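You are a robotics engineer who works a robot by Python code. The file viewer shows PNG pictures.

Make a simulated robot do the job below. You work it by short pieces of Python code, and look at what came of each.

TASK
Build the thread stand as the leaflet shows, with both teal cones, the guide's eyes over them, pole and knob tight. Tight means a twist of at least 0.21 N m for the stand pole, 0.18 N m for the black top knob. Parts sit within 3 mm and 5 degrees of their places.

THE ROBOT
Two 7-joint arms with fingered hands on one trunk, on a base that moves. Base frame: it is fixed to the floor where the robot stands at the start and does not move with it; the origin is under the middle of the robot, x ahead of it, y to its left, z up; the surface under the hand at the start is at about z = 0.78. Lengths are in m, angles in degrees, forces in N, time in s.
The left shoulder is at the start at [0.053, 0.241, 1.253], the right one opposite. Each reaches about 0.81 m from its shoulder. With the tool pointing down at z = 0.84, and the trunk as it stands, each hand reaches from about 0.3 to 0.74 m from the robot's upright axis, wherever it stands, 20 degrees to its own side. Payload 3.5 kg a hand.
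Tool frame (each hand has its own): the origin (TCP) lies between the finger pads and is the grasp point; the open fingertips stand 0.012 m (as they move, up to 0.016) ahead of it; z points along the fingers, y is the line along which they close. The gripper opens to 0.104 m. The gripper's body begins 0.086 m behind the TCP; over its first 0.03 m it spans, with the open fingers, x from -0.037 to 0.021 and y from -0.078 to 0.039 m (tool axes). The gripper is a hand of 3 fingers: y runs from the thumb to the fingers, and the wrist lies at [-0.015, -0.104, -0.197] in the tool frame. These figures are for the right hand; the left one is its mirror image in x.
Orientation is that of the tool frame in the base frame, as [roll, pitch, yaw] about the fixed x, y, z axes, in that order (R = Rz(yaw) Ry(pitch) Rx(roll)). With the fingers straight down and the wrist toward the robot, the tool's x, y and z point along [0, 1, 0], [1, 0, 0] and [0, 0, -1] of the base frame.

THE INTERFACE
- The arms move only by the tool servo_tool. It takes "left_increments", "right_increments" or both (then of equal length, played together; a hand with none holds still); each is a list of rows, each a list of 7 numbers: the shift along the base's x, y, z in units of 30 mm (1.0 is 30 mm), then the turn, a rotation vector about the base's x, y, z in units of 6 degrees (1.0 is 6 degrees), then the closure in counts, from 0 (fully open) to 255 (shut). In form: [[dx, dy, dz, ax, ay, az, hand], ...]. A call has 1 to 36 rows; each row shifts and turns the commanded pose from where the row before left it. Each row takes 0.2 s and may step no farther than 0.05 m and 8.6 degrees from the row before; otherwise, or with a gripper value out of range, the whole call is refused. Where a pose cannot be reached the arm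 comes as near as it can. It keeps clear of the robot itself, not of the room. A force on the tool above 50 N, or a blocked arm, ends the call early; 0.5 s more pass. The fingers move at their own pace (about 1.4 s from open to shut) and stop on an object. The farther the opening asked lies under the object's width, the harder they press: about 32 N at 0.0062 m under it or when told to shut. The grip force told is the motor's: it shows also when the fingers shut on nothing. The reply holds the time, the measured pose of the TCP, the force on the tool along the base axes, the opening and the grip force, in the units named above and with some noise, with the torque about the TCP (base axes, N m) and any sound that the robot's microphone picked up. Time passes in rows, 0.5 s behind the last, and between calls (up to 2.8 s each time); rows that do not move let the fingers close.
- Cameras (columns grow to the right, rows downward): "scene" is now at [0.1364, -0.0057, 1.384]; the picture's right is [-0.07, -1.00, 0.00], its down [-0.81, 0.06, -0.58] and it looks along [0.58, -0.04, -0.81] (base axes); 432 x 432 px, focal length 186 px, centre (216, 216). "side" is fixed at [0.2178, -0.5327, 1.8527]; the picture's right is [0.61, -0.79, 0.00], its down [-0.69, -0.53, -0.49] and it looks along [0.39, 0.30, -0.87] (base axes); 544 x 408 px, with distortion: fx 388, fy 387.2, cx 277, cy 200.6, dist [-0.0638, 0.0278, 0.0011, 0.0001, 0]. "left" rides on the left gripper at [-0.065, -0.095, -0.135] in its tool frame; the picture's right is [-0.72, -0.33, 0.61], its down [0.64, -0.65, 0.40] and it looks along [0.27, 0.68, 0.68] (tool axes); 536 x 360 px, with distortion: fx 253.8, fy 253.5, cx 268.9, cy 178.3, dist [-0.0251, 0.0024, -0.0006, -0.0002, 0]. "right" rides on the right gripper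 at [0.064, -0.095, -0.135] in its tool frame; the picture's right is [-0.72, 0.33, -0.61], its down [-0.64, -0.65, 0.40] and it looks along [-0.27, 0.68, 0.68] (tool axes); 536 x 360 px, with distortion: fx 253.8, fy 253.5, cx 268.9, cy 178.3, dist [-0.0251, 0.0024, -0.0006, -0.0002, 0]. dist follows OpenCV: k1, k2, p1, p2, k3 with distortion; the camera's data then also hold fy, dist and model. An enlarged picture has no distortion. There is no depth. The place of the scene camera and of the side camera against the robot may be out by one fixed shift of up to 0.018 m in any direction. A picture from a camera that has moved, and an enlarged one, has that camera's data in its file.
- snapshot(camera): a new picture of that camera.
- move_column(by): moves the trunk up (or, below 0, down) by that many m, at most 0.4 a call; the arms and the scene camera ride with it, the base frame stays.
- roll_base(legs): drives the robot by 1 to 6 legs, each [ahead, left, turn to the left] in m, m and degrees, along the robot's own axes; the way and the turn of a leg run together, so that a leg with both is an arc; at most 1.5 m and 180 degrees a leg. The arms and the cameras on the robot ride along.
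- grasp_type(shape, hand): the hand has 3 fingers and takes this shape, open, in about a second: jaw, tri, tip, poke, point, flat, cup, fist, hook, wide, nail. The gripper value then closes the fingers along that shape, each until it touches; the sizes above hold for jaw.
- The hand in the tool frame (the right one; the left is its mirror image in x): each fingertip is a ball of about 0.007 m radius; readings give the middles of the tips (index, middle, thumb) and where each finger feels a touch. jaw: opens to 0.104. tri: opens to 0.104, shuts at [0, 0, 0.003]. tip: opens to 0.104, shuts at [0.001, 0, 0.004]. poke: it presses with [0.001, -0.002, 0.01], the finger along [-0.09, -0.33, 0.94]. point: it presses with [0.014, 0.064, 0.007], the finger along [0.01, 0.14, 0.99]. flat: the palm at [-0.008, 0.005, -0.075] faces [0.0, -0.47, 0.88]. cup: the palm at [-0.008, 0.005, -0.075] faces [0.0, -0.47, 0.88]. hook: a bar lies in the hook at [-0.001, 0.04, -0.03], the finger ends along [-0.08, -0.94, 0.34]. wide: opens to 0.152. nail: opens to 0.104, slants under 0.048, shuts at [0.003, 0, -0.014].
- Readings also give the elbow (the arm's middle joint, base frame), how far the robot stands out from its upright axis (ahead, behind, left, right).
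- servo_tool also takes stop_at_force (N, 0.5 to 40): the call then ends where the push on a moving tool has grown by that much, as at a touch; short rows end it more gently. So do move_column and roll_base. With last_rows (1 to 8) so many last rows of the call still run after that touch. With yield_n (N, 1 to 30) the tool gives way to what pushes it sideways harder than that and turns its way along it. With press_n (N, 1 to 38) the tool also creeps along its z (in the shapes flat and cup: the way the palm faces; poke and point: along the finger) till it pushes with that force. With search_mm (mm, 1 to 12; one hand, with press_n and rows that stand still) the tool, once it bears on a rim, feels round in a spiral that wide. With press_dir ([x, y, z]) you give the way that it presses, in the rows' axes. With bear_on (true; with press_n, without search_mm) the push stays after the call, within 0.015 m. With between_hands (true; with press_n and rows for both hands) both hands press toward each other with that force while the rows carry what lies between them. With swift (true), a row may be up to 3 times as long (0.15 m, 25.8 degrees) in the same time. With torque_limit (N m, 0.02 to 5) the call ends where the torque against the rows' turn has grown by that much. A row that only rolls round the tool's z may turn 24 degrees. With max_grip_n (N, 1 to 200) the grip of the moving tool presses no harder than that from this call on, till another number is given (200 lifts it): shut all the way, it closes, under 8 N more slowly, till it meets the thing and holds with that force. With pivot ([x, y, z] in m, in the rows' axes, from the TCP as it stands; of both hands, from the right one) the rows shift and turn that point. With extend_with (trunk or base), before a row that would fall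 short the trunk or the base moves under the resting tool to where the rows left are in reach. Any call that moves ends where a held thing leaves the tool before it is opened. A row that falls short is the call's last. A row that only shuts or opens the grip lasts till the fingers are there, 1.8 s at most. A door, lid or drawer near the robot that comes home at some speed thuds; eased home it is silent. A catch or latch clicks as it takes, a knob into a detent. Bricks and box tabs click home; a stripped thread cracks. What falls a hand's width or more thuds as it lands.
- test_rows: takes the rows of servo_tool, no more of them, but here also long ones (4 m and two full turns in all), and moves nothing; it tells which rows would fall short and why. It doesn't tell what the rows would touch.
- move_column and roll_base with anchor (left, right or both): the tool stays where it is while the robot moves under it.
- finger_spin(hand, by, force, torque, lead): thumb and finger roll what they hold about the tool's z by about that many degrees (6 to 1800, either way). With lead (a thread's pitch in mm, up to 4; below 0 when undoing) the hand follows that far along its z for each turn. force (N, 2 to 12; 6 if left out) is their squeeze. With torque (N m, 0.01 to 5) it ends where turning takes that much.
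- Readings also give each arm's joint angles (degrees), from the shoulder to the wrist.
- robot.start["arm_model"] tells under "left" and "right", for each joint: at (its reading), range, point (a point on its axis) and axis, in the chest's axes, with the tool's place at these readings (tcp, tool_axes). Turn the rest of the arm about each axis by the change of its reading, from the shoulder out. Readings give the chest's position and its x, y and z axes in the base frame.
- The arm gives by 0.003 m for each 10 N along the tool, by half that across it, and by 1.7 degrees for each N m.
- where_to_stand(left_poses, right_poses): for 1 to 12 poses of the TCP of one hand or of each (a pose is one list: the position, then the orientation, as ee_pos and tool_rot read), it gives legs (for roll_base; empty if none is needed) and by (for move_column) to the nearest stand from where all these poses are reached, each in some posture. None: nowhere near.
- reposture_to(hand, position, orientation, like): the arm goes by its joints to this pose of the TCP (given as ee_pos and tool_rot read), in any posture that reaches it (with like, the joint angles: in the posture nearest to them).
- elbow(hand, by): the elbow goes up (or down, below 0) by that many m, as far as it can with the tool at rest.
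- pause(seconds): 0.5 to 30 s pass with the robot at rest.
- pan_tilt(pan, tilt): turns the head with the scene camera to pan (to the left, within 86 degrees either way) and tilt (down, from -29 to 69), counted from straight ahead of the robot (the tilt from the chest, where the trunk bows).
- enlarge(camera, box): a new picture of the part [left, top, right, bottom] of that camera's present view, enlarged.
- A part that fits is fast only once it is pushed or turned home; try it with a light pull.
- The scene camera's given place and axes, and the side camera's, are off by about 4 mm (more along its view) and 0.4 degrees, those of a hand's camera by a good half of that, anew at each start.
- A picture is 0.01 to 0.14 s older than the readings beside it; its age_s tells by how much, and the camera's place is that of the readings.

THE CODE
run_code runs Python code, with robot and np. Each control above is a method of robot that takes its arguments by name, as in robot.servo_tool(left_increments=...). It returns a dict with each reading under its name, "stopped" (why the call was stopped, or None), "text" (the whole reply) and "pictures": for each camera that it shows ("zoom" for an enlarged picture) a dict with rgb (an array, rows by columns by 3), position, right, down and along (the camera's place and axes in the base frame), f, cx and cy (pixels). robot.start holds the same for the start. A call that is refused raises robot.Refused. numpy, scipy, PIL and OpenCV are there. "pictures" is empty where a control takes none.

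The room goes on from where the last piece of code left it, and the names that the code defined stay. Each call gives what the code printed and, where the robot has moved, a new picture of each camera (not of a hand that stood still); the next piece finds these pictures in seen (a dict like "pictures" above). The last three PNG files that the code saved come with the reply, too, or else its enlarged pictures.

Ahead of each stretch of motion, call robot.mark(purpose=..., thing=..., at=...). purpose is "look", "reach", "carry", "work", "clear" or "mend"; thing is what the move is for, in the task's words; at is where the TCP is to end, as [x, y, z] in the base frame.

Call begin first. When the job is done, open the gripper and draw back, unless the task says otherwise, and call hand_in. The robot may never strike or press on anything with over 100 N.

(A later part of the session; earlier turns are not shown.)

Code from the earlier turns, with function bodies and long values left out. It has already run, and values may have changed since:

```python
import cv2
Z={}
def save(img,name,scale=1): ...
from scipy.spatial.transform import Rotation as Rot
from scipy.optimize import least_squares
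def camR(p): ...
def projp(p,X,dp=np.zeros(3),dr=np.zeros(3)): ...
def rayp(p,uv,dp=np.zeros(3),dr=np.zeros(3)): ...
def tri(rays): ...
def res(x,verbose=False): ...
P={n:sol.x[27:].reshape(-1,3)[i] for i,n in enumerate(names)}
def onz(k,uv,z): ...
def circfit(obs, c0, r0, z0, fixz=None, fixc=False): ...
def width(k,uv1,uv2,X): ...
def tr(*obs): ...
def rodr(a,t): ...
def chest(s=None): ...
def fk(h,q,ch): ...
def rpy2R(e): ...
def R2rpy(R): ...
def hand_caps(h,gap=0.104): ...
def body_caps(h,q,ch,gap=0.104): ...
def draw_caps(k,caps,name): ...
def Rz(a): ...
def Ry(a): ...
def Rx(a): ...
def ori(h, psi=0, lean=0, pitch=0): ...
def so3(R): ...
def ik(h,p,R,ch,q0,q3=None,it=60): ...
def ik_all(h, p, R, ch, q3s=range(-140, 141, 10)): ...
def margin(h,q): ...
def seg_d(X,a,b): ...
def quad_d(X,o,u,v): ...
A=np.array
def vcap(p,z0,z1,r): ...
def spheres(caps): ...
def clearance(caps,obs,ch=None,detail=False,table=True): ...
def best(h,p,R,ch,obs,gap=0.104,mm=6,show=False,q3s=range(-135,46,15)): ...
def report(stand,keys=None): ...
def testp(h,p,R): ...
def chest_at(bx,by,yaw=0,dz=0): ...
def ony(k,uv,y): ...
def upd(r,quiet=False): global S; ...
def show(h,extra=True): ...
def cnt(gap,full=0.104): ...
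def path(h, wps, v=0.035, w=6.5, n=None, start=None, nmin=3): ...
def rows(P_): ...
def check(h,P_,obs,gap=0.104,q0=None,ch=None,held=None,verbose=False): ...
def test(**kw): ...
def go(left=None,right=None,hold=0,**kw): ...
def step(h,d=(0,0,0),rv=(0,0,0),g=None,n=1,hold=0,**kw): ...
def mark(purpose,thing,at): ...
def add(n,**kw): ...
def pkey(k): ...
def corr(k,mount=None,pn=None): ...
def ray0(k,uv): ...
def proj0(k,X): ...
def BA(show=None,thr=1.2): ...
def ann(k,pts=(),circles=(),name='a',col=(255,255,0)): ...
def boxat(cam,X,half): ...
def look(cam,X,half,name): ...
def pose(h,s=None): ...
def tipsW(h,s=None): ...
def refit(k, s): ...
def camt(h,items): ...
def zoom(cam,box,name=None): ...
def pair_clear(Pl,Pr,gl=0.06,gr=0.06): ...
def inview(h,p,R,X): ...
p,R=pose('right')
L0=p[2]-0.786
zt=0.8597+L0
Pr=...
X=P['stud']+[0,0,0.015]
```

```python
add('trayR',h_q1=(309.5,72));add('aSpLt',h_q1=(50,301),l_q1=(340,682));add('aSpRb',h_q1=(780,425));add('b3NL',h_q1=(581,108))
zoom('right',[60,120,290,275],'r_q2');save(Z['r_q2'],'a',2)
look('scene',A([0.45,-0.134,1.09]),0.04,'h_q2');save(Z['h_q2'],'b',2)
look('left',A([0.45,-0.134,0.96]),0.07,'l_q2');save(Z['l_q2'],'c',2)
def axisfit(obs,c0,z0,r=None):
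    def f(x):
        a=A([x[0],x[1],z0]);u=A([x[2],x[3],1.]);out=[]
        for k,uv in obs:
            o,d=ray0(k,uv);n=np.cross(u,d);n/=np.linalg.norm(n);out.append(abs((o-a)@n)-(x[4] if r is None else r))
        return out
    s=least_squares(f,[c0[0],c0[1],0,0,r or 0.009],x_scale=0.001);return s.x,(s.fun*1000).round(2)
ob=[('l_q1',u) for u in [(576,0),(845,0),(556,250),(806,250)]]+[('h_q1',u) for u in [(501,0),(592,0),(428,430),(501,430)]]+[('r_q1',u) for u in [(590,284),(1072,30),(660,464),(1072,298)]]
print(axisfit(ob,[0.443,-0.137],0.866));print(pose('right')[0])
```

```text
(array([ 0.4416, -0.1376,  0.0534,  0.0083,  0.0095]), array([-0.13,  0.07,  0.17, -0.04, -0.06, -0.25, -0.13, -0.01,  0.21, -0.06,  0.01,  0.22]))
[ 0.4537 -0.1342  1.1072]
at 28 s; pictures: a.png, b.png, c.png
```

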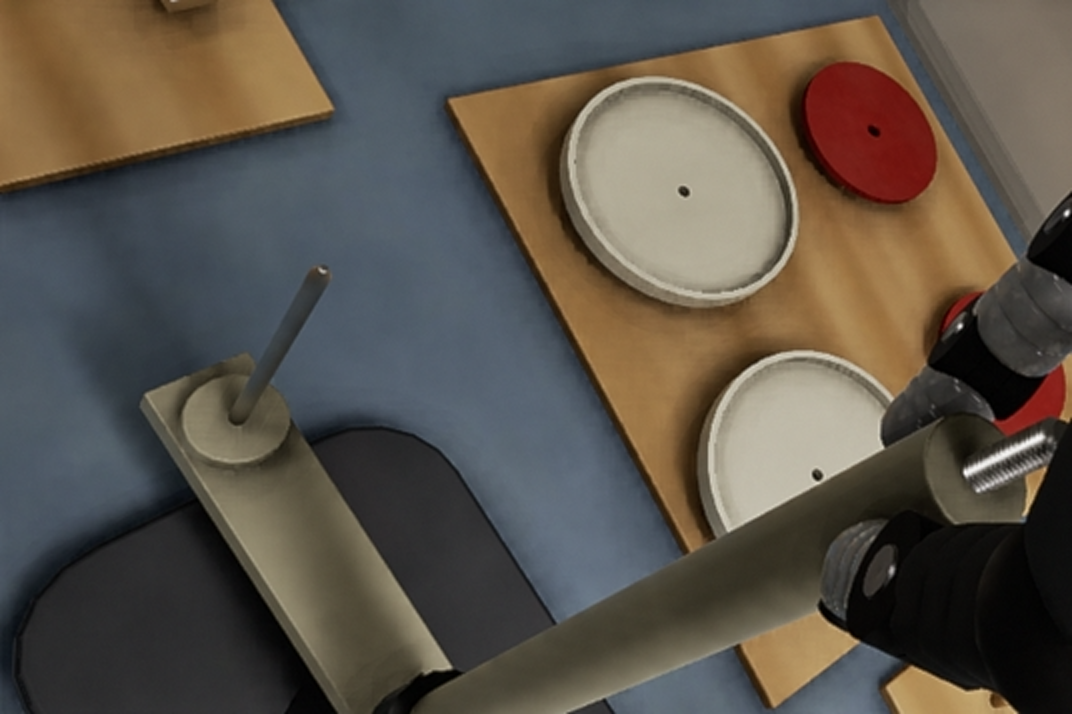

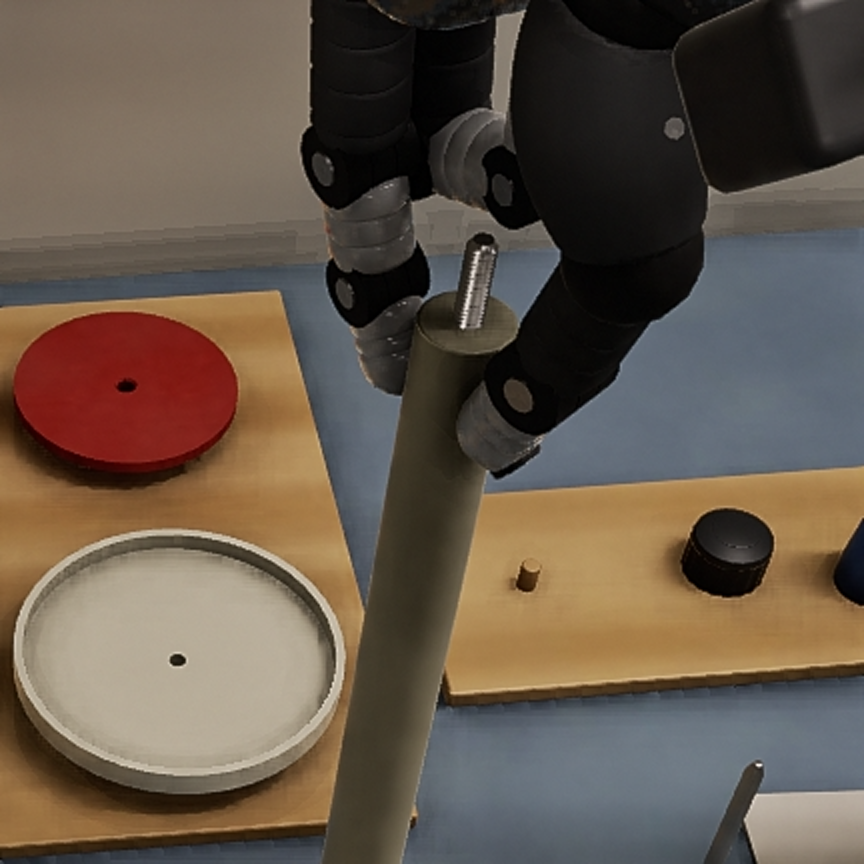

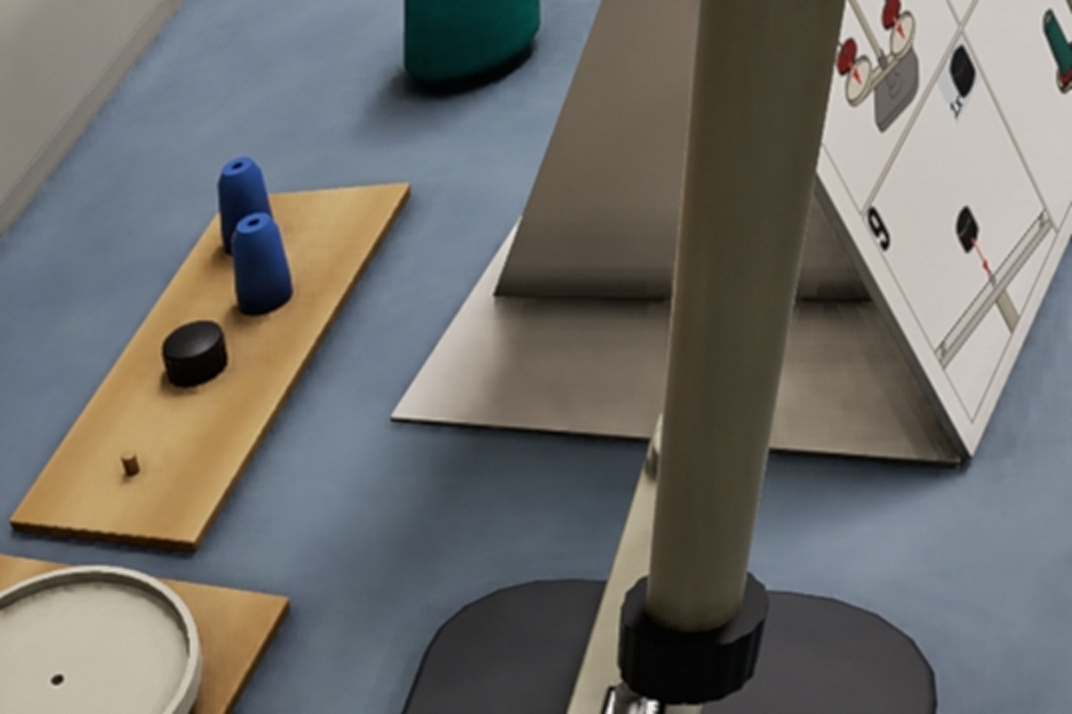

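```python
add('trayL',r_q2=(684,191));add('feltL',r_q2=(874,131));add('aSpLt',r_q2=(322,270));add('b1NL',r_q2=(448,100));add('b2FR',r_q2=(333,110));add('trayR',r_q2=(817,474.5),h_q2=(177.5,659.5),l_q2=(57,679));add('feltR',h_q2=(126.5,385));add('aSpRt',h_q2=(758,765))
BA(['stud','aSpLt','aSpRt'])
ob2=ob+[('h_q2',u) for u in [(416,330),(322,862),(405,862)]]+[('l_q2',u) for u in [(699,0),(843,0)]]+[('r_q2',u) for u in [(930,425),(690,552),(740,645)]]
x,e=axisfit(ob2,[0.443,-0.137],0.866);print(x,e)
sh=tri([ray0('h_q2',(468,323)),ray0('r_q2',(975,468))]);print('shoulder',sh,x[:2]+x[2:4]*(sh[2]-0.866))
u=A([x[2],x[3],1]);u/=np.linalg.norm(u);bot=A([x[0],x[1],0.866])+u*((sh[2]-0.866)/u[2]-0.2506);print('bottom',bot)
p,R=pose('right')
rv=np.cross(u,[0,0,1.]);Q=Rot.from_rotvec(rv).as_matrix();print(np.degrees(rv))
newbot=p+Q@(bot-p);d=P['stud']+[0,0,0.004]-newbot;print('shift',d)
```

```text
res b3NL l_p2 [-0.6  1.4]
  res b1NR l_k2 [-1.6 -1.4]
  res knob r_pole [1.4 0.4]
  res knob r_p3 [-1.6 -0.1]
side [ 7.8  4.5 -5.5] [-0.02  0.43  0.08]
scene [14.3 -0.  -8.5] [0.13 0.2  0.28]
right [-0.6  1.2  0.9] [-0.07 -0.03  0.13]
left [-3.  -0.8 -0.3] [-0.16 -0.14  0.17]
stud [ 0.4517 -0.133   0.8597]
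aSpLt [ 0.4397 -0.0287  0.9657]
aSpRt [ 0.4625 -0.2373  0.9651]
[ 0.4415 -0.1375  0.0417  0.0097  0.0094] [ 0.14 -0.13  0.09  0.11  0.1  -0.46 -0.33  0.22  0.47 -0.02 -0.32 -0.12 -0.3  -0.04  0.62 -0.24 -0.23 -0.08  0.27  0.22]
shoulder [ 0.4497 -0.1341  1.1196] [ 0.4521 -0.1351]
bottom [ 0.4416 -0.1375  0.8692]
[ 0.5546 -2.3875  0.    ]
shift [ 0.0002  0.0022 -0.0052]
at 28 s; pictures: none, as the robot has not moved
```

```python
rvd=A([0.7,-2.2,0]);Q=Rot.from_rotvec(np.radians(rvd)).as_matrix()
newbot=p+Q@(bot-p);d=P['stud']+[0,0,0.005]-newbot;print(d)
r=step('right',d=d,rv=rvd,n=4,hold=2)
X=P['stud']+[0,0,0.015]
look('left',X,0.03,'l_q3');save(Z['l_q3'],'a',2)
look('scene',X,0.04,'h_q3');save(Z['h_q3'],'b',2)
look('right',X,0.035,'r_q3');save(Z['r_q3'],'c',2)
```

```text
[ 0.001   0.0016 -0.0042]
right p [0.454, -0.1329, 1.1031] rot [177.8, 0.5, 118.0] F [0.3, -0.4, -2.0] T [0.0, -0.01, 0.02] gap 0.0119 grip 20.5
   q [62.4, 37.4, -41.1, 126.4, 54.4, -96.7, 36.3] elbow [0.277, -0.4072, 1.1345] tips [[0.001, 0.0105, 0.0046], [-0.0089, -0.0016, -0.0587], [0.0025, -0.0168, 0.002]] chest [0.034, -0.0005, 1.2546] t 29.1
  * left_mean force : [-0.15, 0.08, -0.26]
  * right_mean force : [-0.2, -0.32, -2.08]
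  * right_touch : [[0.0013, 0.0072, 0.0038], None, [0.0024, -0.0128, 0.0024]]
  * right joints allow a turn about the tool's z of : [150.0, -200.0]
at 29 s; pictures: scene, right, side, a.png, b.png, c.png
```

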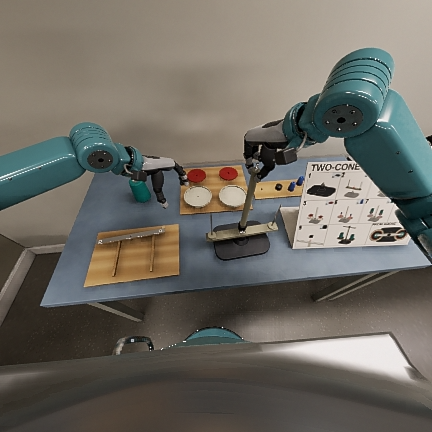

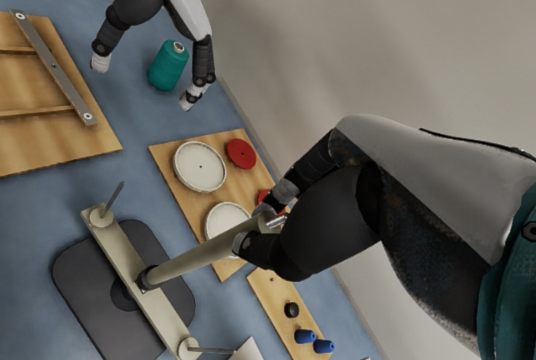

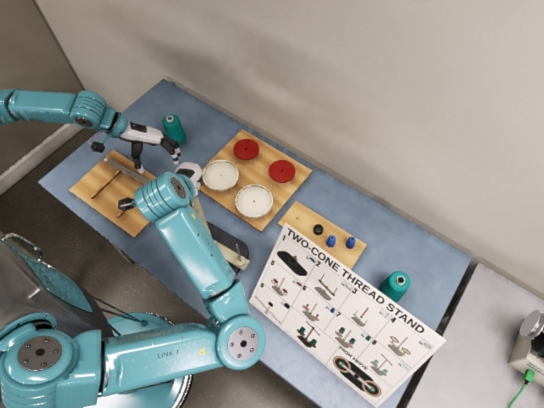

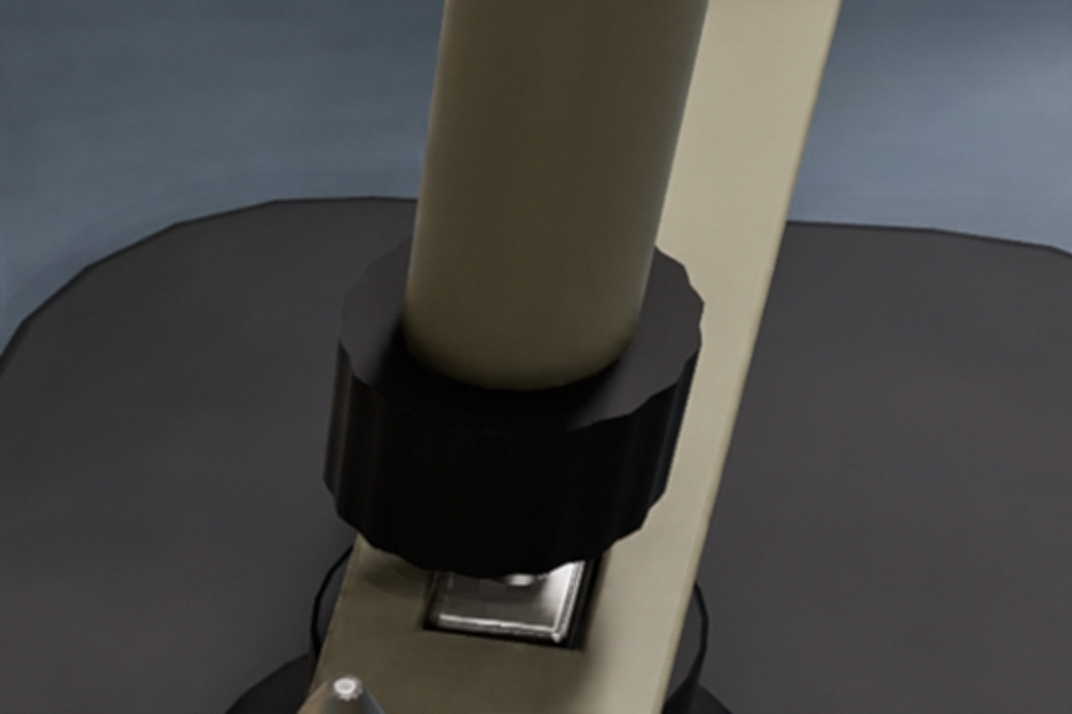

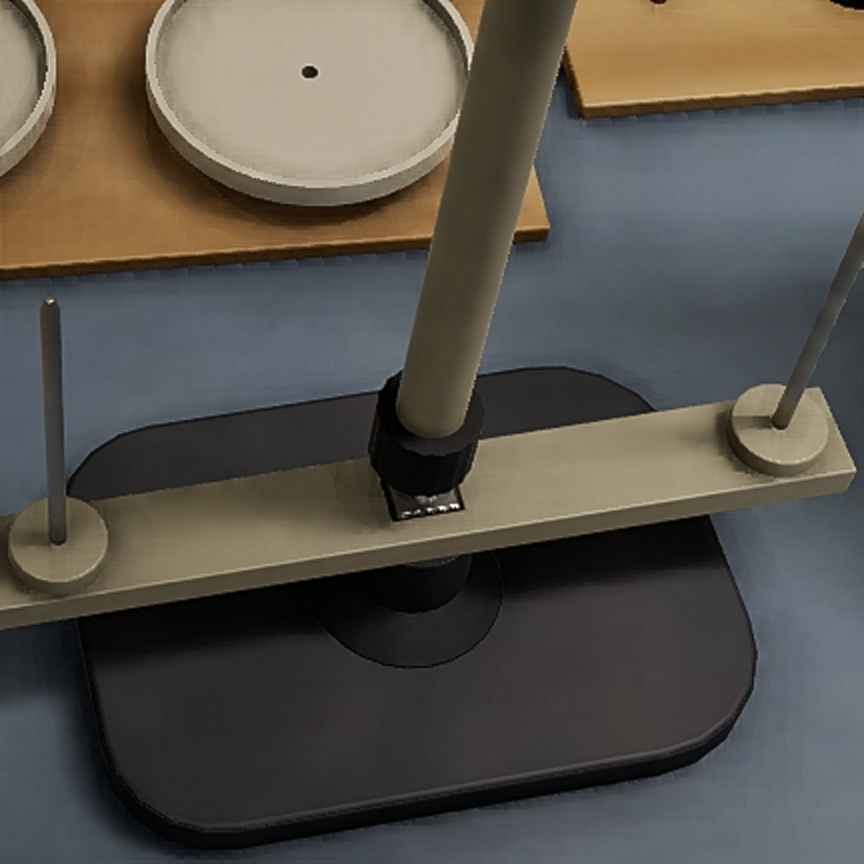

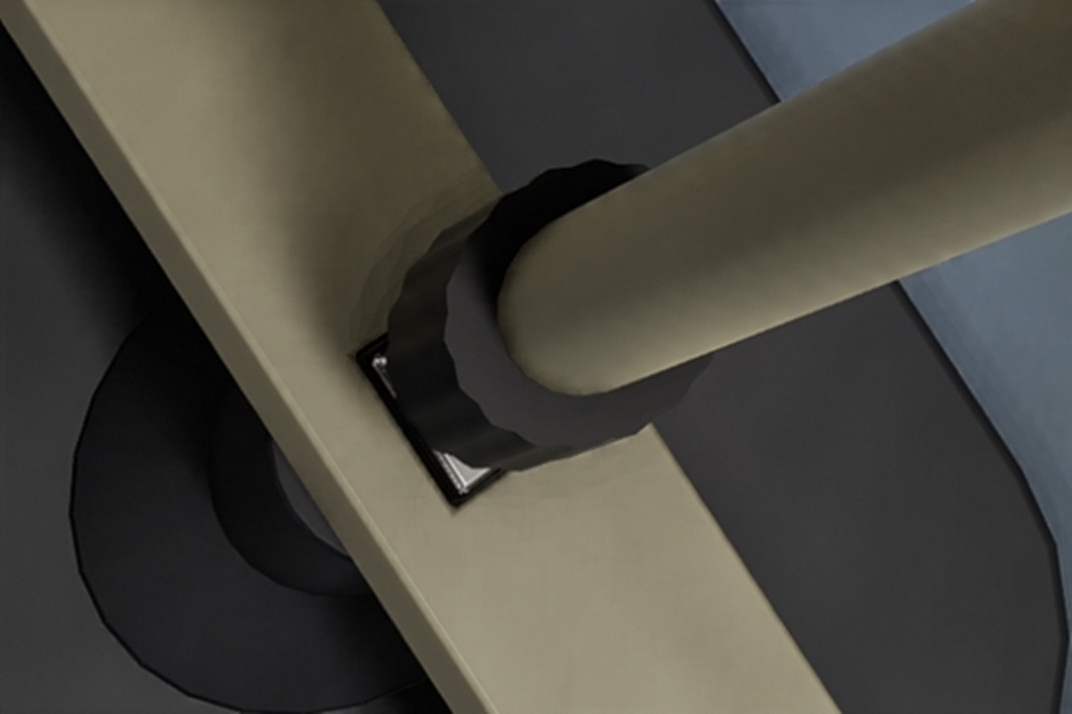

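```python
def edge(k,pts,half=10,horiz=True):
    # refine outline points to the strongest gradient along a row (or column); 2x coordinates
    img=cv2.GaussianBlur(Z[k]['rgb'].astype(float),(0,0),0.7);out=[]
    for u,v in pts:
        t=np.arange(-half,half+0.01,0.25)
        xs=((u+t*horiz)/2-0.5).astype(np.float32);ys=((v+t*(not horiz))/2-0.5).astype(np.float32)
        pr=cv2.remap(img.astype(np.float32),xs[None],ys[None],cv2.INTER_CUBIC,borderMode=cv2.BORDER_REPLICATE)[0]
        g=np.linalg.norm(np.gradient(pr,axis=0),axis=1);g=np.convolve(g,np.ones(5)/5,'same');i=g.argmax()
        out.append((u+t[i]*horiz,v+t[i]*(not horiz)))
    return out
add('trayR',h_q3=(309.5,72));add('aSpLt',h_q3=(50,301),l_q3=(347,687));add('aSpRb',h_q3=(780,425));add('b3NL',h_q3=(581,108))
add('aHNL',l_q3=(581,650),r_q3=(354,353),h_q3=(393,522),l_q1=(574,647),h_bar=(393,545),l_bar5=(555,538));add('aHNR',r_q3=(455,510),h_q3=(465,511),h_bar=(453,535),l_bar5=(578,450));add('aHFL',l_q3=(420,629),l_q1=(414,626),h_bar=(383,510),l_bar5=(466,528))
BA(['stud','aSpLt','aSpRt','aHNL','aHNR','aHFL'])
ob=[('l_q3',u) for u in edge('l_q3',[(444,10),(708,10),(425,150),(678,150),(415,230),(660,230)])]+[('h_q3',u) for u in edge('h_q3',[(483,10),(574,10),(428,260),(507,260),(408,350),(485,350)])]+[('r_q3',u) for u in edge('r_q3',[(700,143),(950,13),(740,344),(1060,216)],horiz=False)]
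x,e=axisfit(ob,[0.452,-0.133],0.864);print(x,e,pose('right')[0])
x2,e=axisfit(ob[:12],[0.452,-0.133],0.864);print(x2,e)
for k,nm in [('l_q3','a'),('h_q3','b'),('r_q3','c')]:
    ann(k,[P['stud']],[(A([P['stud'][0],P['stud'][1],0.865]),0.0148,[0,0,1]),(A([P['stud'][0],P['stud'][1],0.886]),0.0148,[0,0,1]),(A([P['stud'][0],P['stud'][1],0.886]),0.0095,[0,0,1]),(A([P['stud'][0],P['stud'][1],0.845]),0.004,[0,0,1])],nm)
```

```text
res b3NL l_p2 [-0.7  1.5]
  res b1NR l_k2 [-1.6 -1.4]
  res knob r_pole [1.4 0.4]
  res knob r_p3 [-1.6 -0.1]
  res armNR h_arm [ 1.4 -0.1]
side [ 7.9  4.4 -5.2] [-0.01  0.43  0.09]
scene [14.1 -0.3 -8.5] [0.14 0.2  0.29]
right [-0.6  0.9  1. ] [-0.07 -0.05  0.15]
left [-3.2 -0.9 -0.1] [-0.15 -0.15  0.18]
stud [ 0.452  -0.1328  0.8598]
aSpLt [ 0.4401 -0.0286  0.9659]
aSpRt [ 0.4628 -0.2372  0.9652]
aHNL [ 0.4431 -0.1229  0.846 ]
aHNR [ 0.4455 -0.1441  0.8456]
aHFL [ 0.4571 -0.1211  0.8462]
[ 0.4548 -0.131  -0.0189 -0.0085  0.0094] [ 0.17 -0.03 -0.08 -0.03  0.13  0.08 -0.05 -0.21 -0.57  0.13  0.    0.16  0.41  0.05 -0.23  0.07] [ 0.4544 -0.133   1.1033]
[ 0.4547 -0.1313 -0.0141 -0.0083  0.0094] [ 0.09  0.1  -0.08  0.01  0.18  0.08 -0.03 -0.16 -0.4   0.01  0.24 -0.04]
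at 29 s; pictures: a.png, b.png, c.png
```

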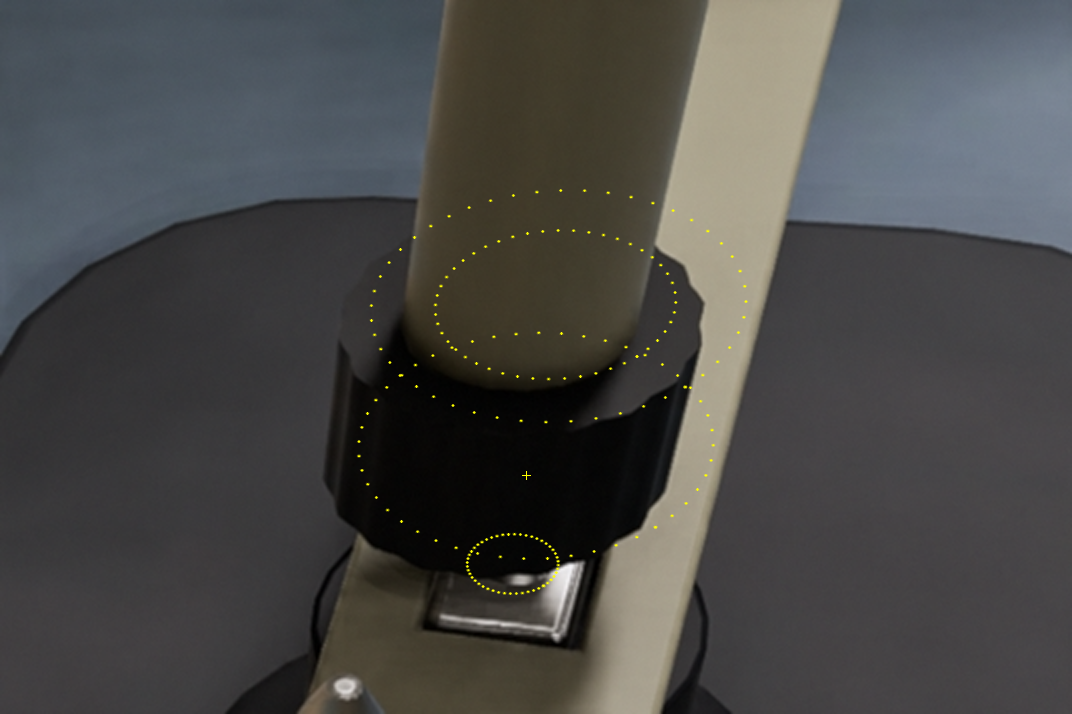

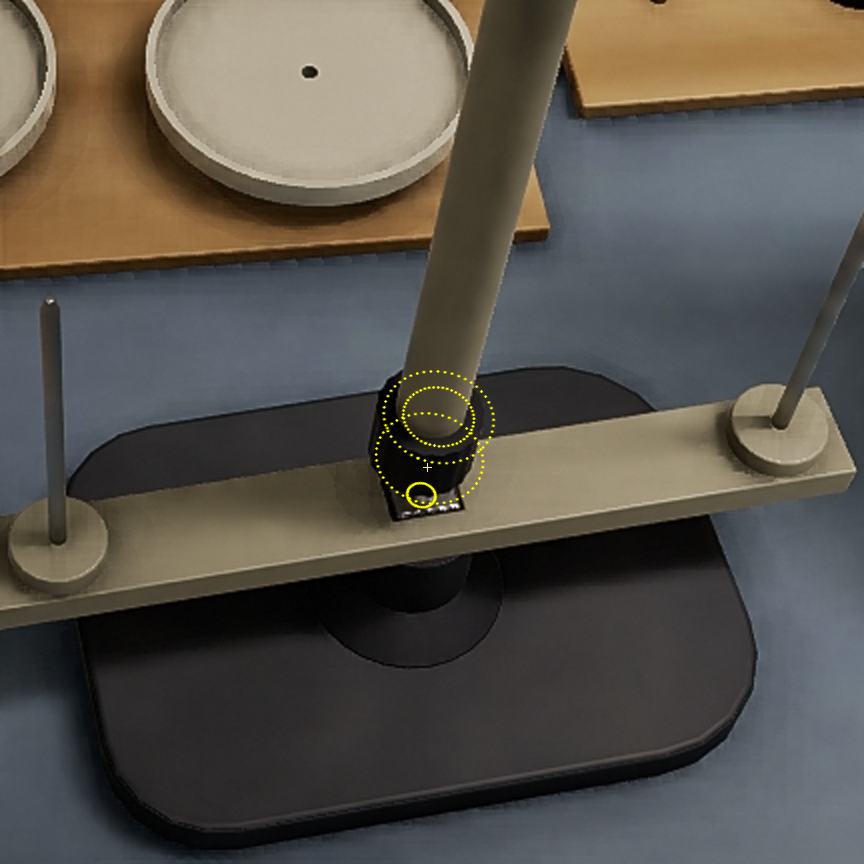

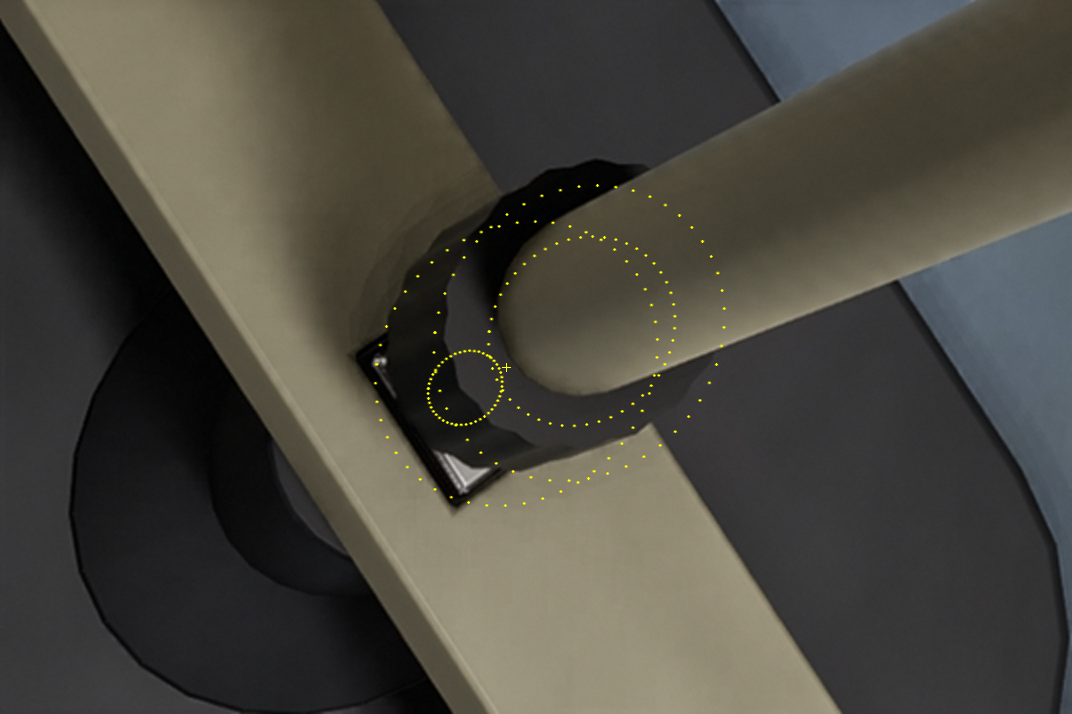

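```python
p,R=pose('right');Q=Rot.from_rotvec(np.radians([-0.15,0.25,0])).as_matrix()
dl=A([-0.0028+0.00105,-0.0016+0.0006,0])
P_=[(p,R,255),(p+dl*0.6,Q@R,255),(p+dl+[0,0,-0.001],Q@R,255),(p+dl+[0,0,-0.002],Q@R,255)]+[(p+dl+[0,0,-0.002-0.0015*i],Q@R,255) for i in range(1,11)]
r=go(right=P_,stop_at_force=2.5)
print(pose('right')[0]-p)
X=P['stud']+[0,0,0.015]
look('left',X,0.03,'l_q4');look('scene',X,0.04,'h_q4');look('right',X,0.035,'r_q4')
zb=0.865+(pose('right')[0]-p)[2]
for k,nm in [('l_q4','a'),('h_q4','b'),('r_q4','c')]:
    ann(k,[P['stud']],[(A([P['stud'][0],P['stud'][1],zb]),0.0148,[0,0,1]),(A([P['stud'][0],P['stud'][1],zb+0.021]),0.0148,[0,0,1]),(A([P['stud'][0],P['stud'][1],zb+0.021]),0.0095,[0,0,1])],nm)
```

```text
STOPPED: stopped in row 13 (right hand): the force on the tool changed by as much as was asked; the commanded pose now lies on the row's line, as far along as the tool got
right p [0.4519, -0.1323, 1.0921] rot [177.8, 0.5, 118.0] F [1.6, 2.5, -2.9] T [0.02, 0.0, -0.03] gap 0.0106 grip 20.1
   q [60.5, 37.9, -41.7, 126.9, 53.0, -95.3, 36.2] elbow [0.2712, -0.41, 1.1291] tips [[0.001, 0.0115, 0.0039], [-0.0089, -0.0016, -0.0587], [0.0009, -0.0147, 0.0031]] chest [0.0341, -0.0002, 1.2546] t 32.2
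  * right_touch : [[-0.0003, 0.0084, 0.0041], None, [-0.0002, -0.0105, 0.0033]]
  * right joints allow a turn about the tool's z of : [150.0, -210.0]
  * stopped in row 13 (right hand) : the force on the tool changed by as much as was asked; the commanded pose now lies on the row's line, as far along as the tool got
[-0.0015  0.0008 -0.0121]
at 32 s; pictures: scene, right, side, a.png, b.png, c.png
```

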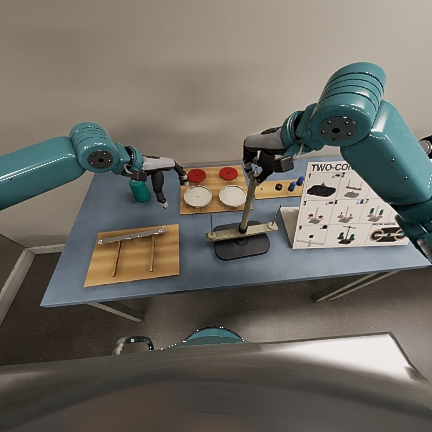

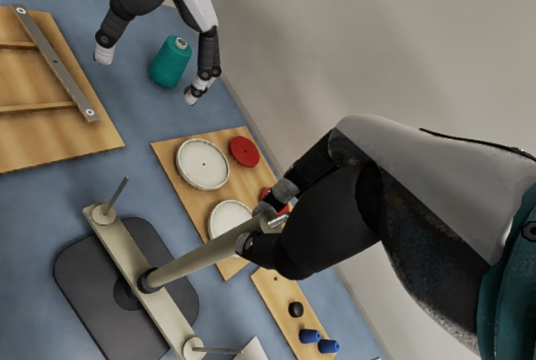

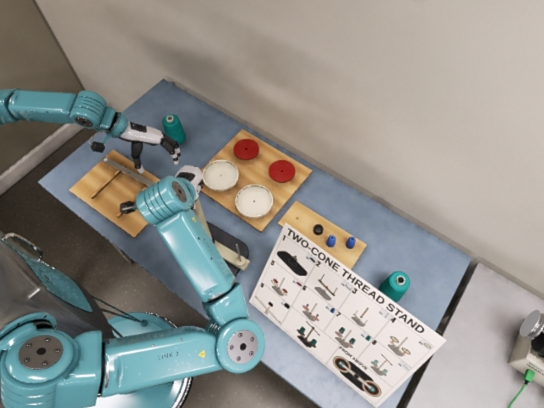

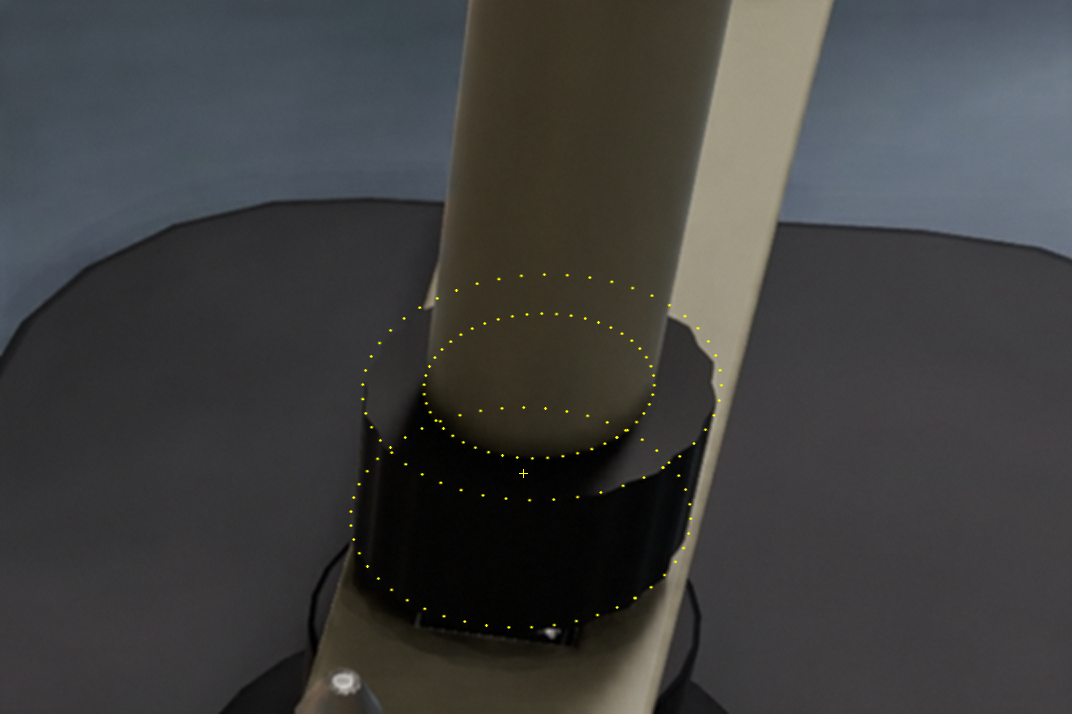

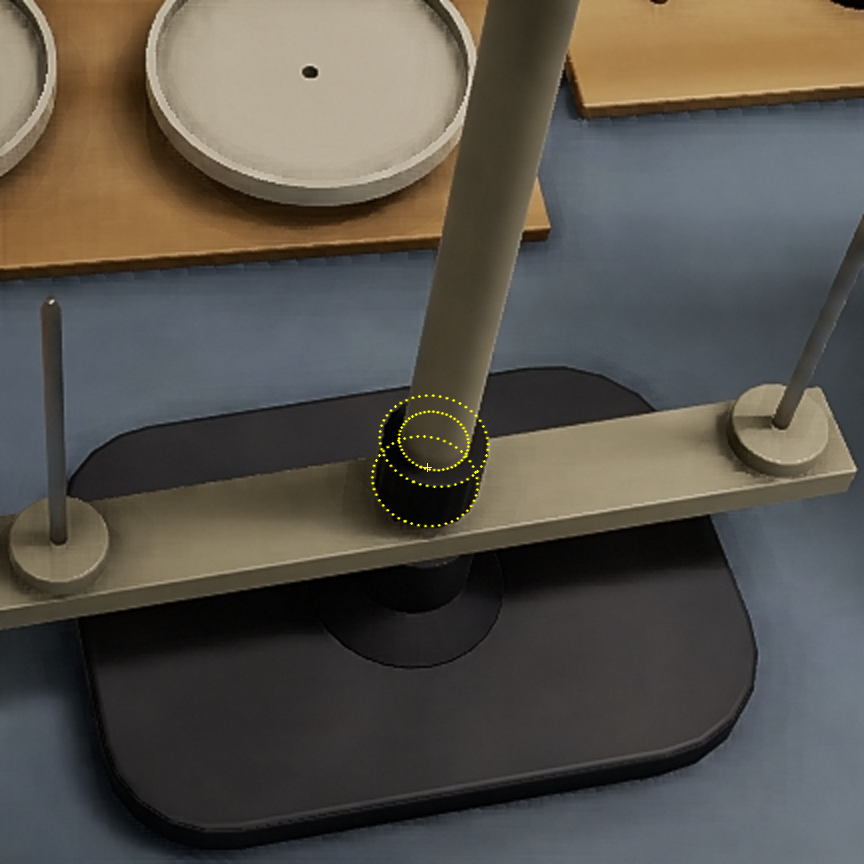

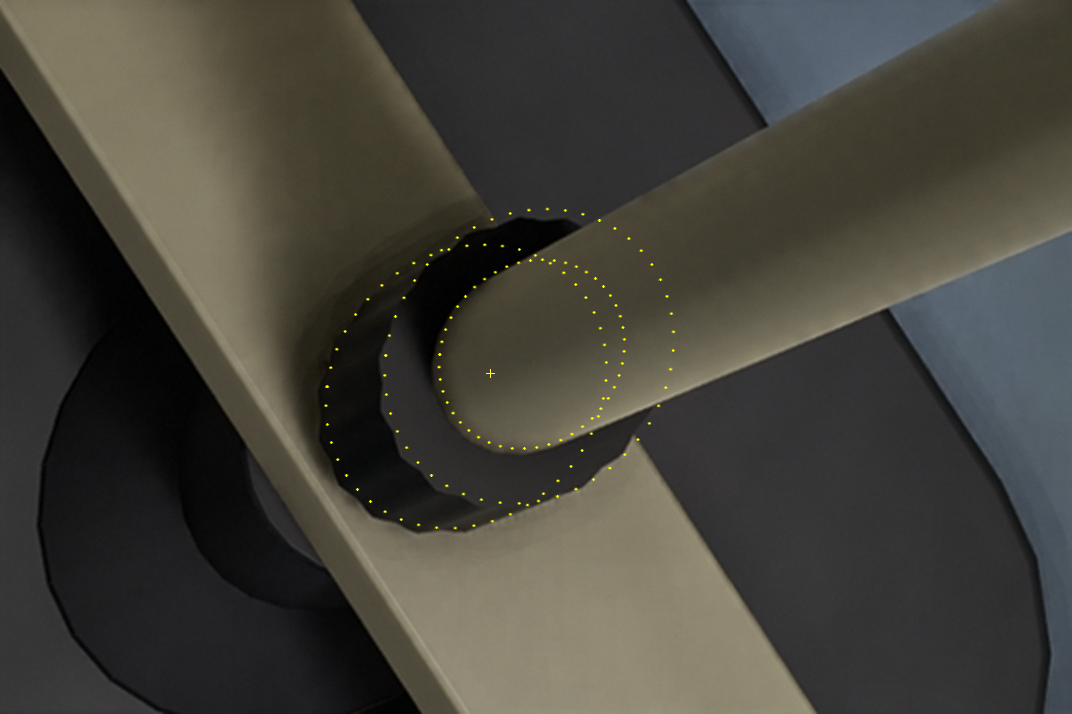

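```python
mark('work','stand pole, screw it tight',[0.4535,-0.132,1.085])
p,R=pose('right');rv=np.degrees(so3(ori('right',28)@R.T));print(rv)
r=step('right',d=(0.0007,0.0004,0),rv=rv,n=2,hold=4,press_n=3)
print(pose('right')[0]-p,pose('right')[0])
X=P['stud']+[0,0,0.015]
look('left',X,0.03,'l_q5')
zb=0.853
ann('l_q5',[P['stud']],[(A([P['stud'][0],P['stud'][1],zb]),0.0148,[0,0,1]),(A([P['stud'][0],P['stud'][1],zb+0.021]),0.0148,[0,0,1]),(A([P['stud'][0],P['stud'][1],zb+0.021]),0.0095,[0,0,1])],'a')
```

```text
[-0.5719  2.2068  0.016 ]
right p [0.4524, -0.1321, 1.0917] rot [179.8, 0.1, 117.9] F [0.5, 1.9, 1.4] T [0.03, -0.02, -0.01] gap 0.0107 grip 19.9
   q [61.7, 36.9, -42.0, 124.9, 54.6, -96.8, 35.9] elbow [0.2743, -0.4022, 1.1314] tips [[0.0008, 0.0108, 0.0052], [-0.0089, -0.0016, -0.0587], [0.0, -0.0158, 0.0028]] chest [0.0338, -0.0001, 1.2547] t 33.5
  * left_mean force : [0.21, 0.16, -0.22]
  * right_mean force : [0.3, 2.51, 1.63]
  * right_touch : [[-0.0002, 0.0076, 0.0035], None, [0.0001, -0.0112, 0.0034]]
  * right joints allow a turn about the tool's z of : [160.0, -200.0]
[0.0006 0.0003 0.0001] [ 0.4535 -0.1319  1.0913]
at 34 s; pictures: scene, side, a.png
```

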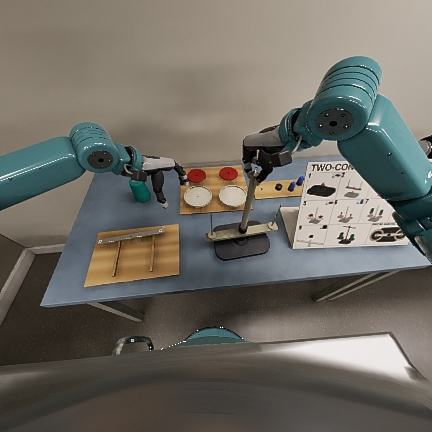

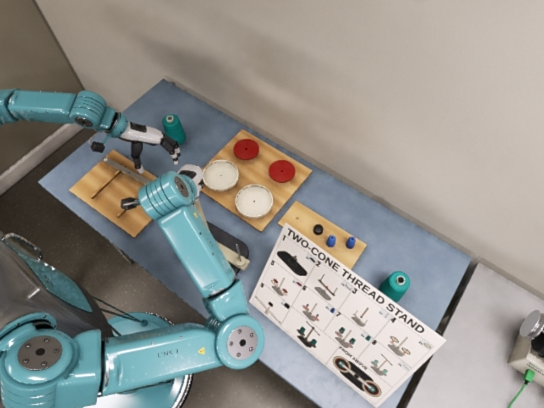

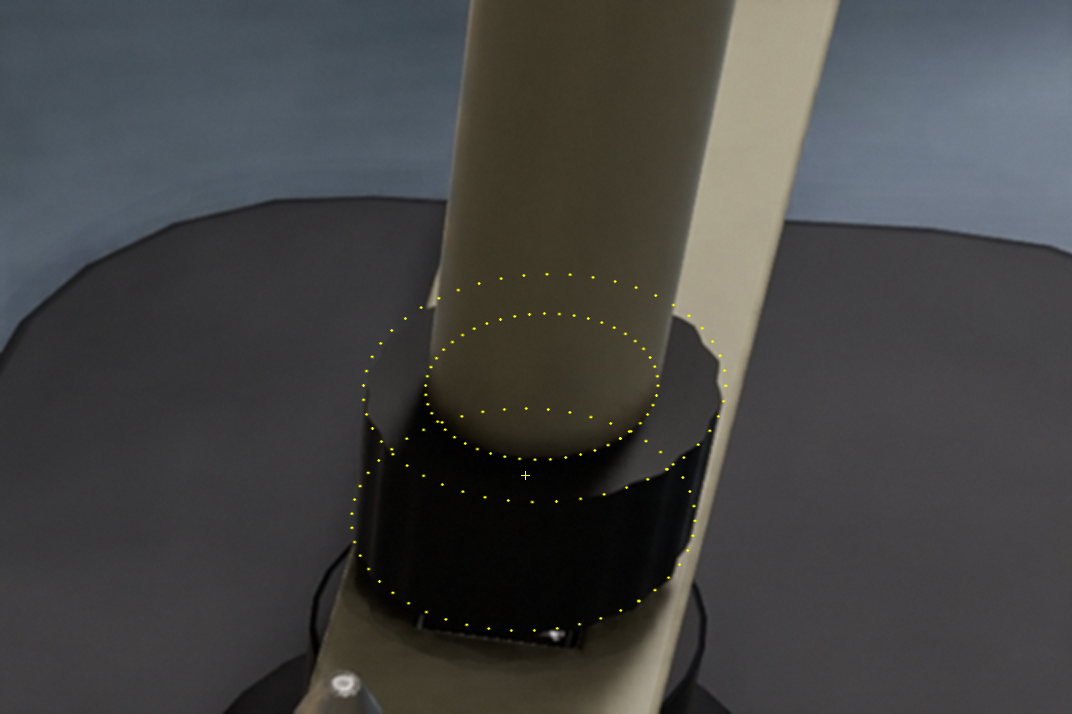

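```python
def extra(r):
    for k in r:
        if k not in robot.start: print('  *',k,':',r[k])
r=step('right',d=(0.0001,0.0009,0.0004),n=1)
r=upd(robot.finger_spin(hand='right',by=720,lead=1.25,torque=0.12));show('right');extra(r);print(pose('right')[0])
def collar(nm,zb,out='a'):
    look('left',P['stud']+[0,0,0.015],0.03,nm)
    ann(nm,[P['stud'],P['aSpLt']],[(A([P['stud'][0],P['stud'][1],zb]),0.0148,[0,0,1]),(A([P['stud'][0],P['stud'][1],zb+0.021]),0.0148,[0,0,1]),(A([P['stud'][0],P['stud'][1],zb+0.021]),0.0095,[0,0,1])],out)
collar('l_q6',0.853)
look('scene',A([0.452,-0.133,1.09]),0.04,'h_q6');save(Z['h_q6'],'b',2)
```

```text
right p [0.4543, -0.1322, 1.0893] rot [179.9, 0.1, 117.8] F [-0.6, 1.3, 1.8] T [0.03, -0.02, -0.03] gap 0.0107 grip 19.7
   q [61.8, 36.7, -42.2, 124.6, 54.5, -96.9, 35.9] elbow [0.2757, -0.4068, 1.1297] tips [[0.0008, 0.0108, 0.0052], [-0.0089, -0.0016, -0.0587], [0.0, -0.0158, 0.0028]] chest [0.0334, -0.0004, 1.2547] t 34.0
  * right_touch : [[-0.0006, 0.0071, 0.0038], None, [-0.0001, -0.011, 0.003]]
  * right joints allow a turn about the tool's z of : [160.0, -200.0]
right p [0.4531, -0.1335, 1.0885] rot [-179.8, 0.2, 20.1] F [0.0, 0.2, 0.5] T [0.02, 0.01, 0.01] gap 0.0197 grip 0.0
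   q [109.4, 19.0, -99.4, 103.4, 84.3, -115.0, 149.6] elbow [0.3378, -0.3119, 1.3199] tips [[0.0003, 0.0182, 0.0054], [-0.0088, -0.0031, -0.0479], [0.0006, -0.0194, 0.0029]] chest [0.034, 0.0007, 1.2509] t 84.7
  * left_mean force : [-0.06, -0.1, 0.17]
  * right_mean force : [-0.08, -0.46, 0.21]
  * right_touch : [None, [-0.003, 0.0042, -0.0285], None]
  * fingers rolled : 720.0
  * strokes : 7
[ 0.4535 -0.1332  1.0879]
at 85 s; pictures: scene, right, side, a.png, b.png
```

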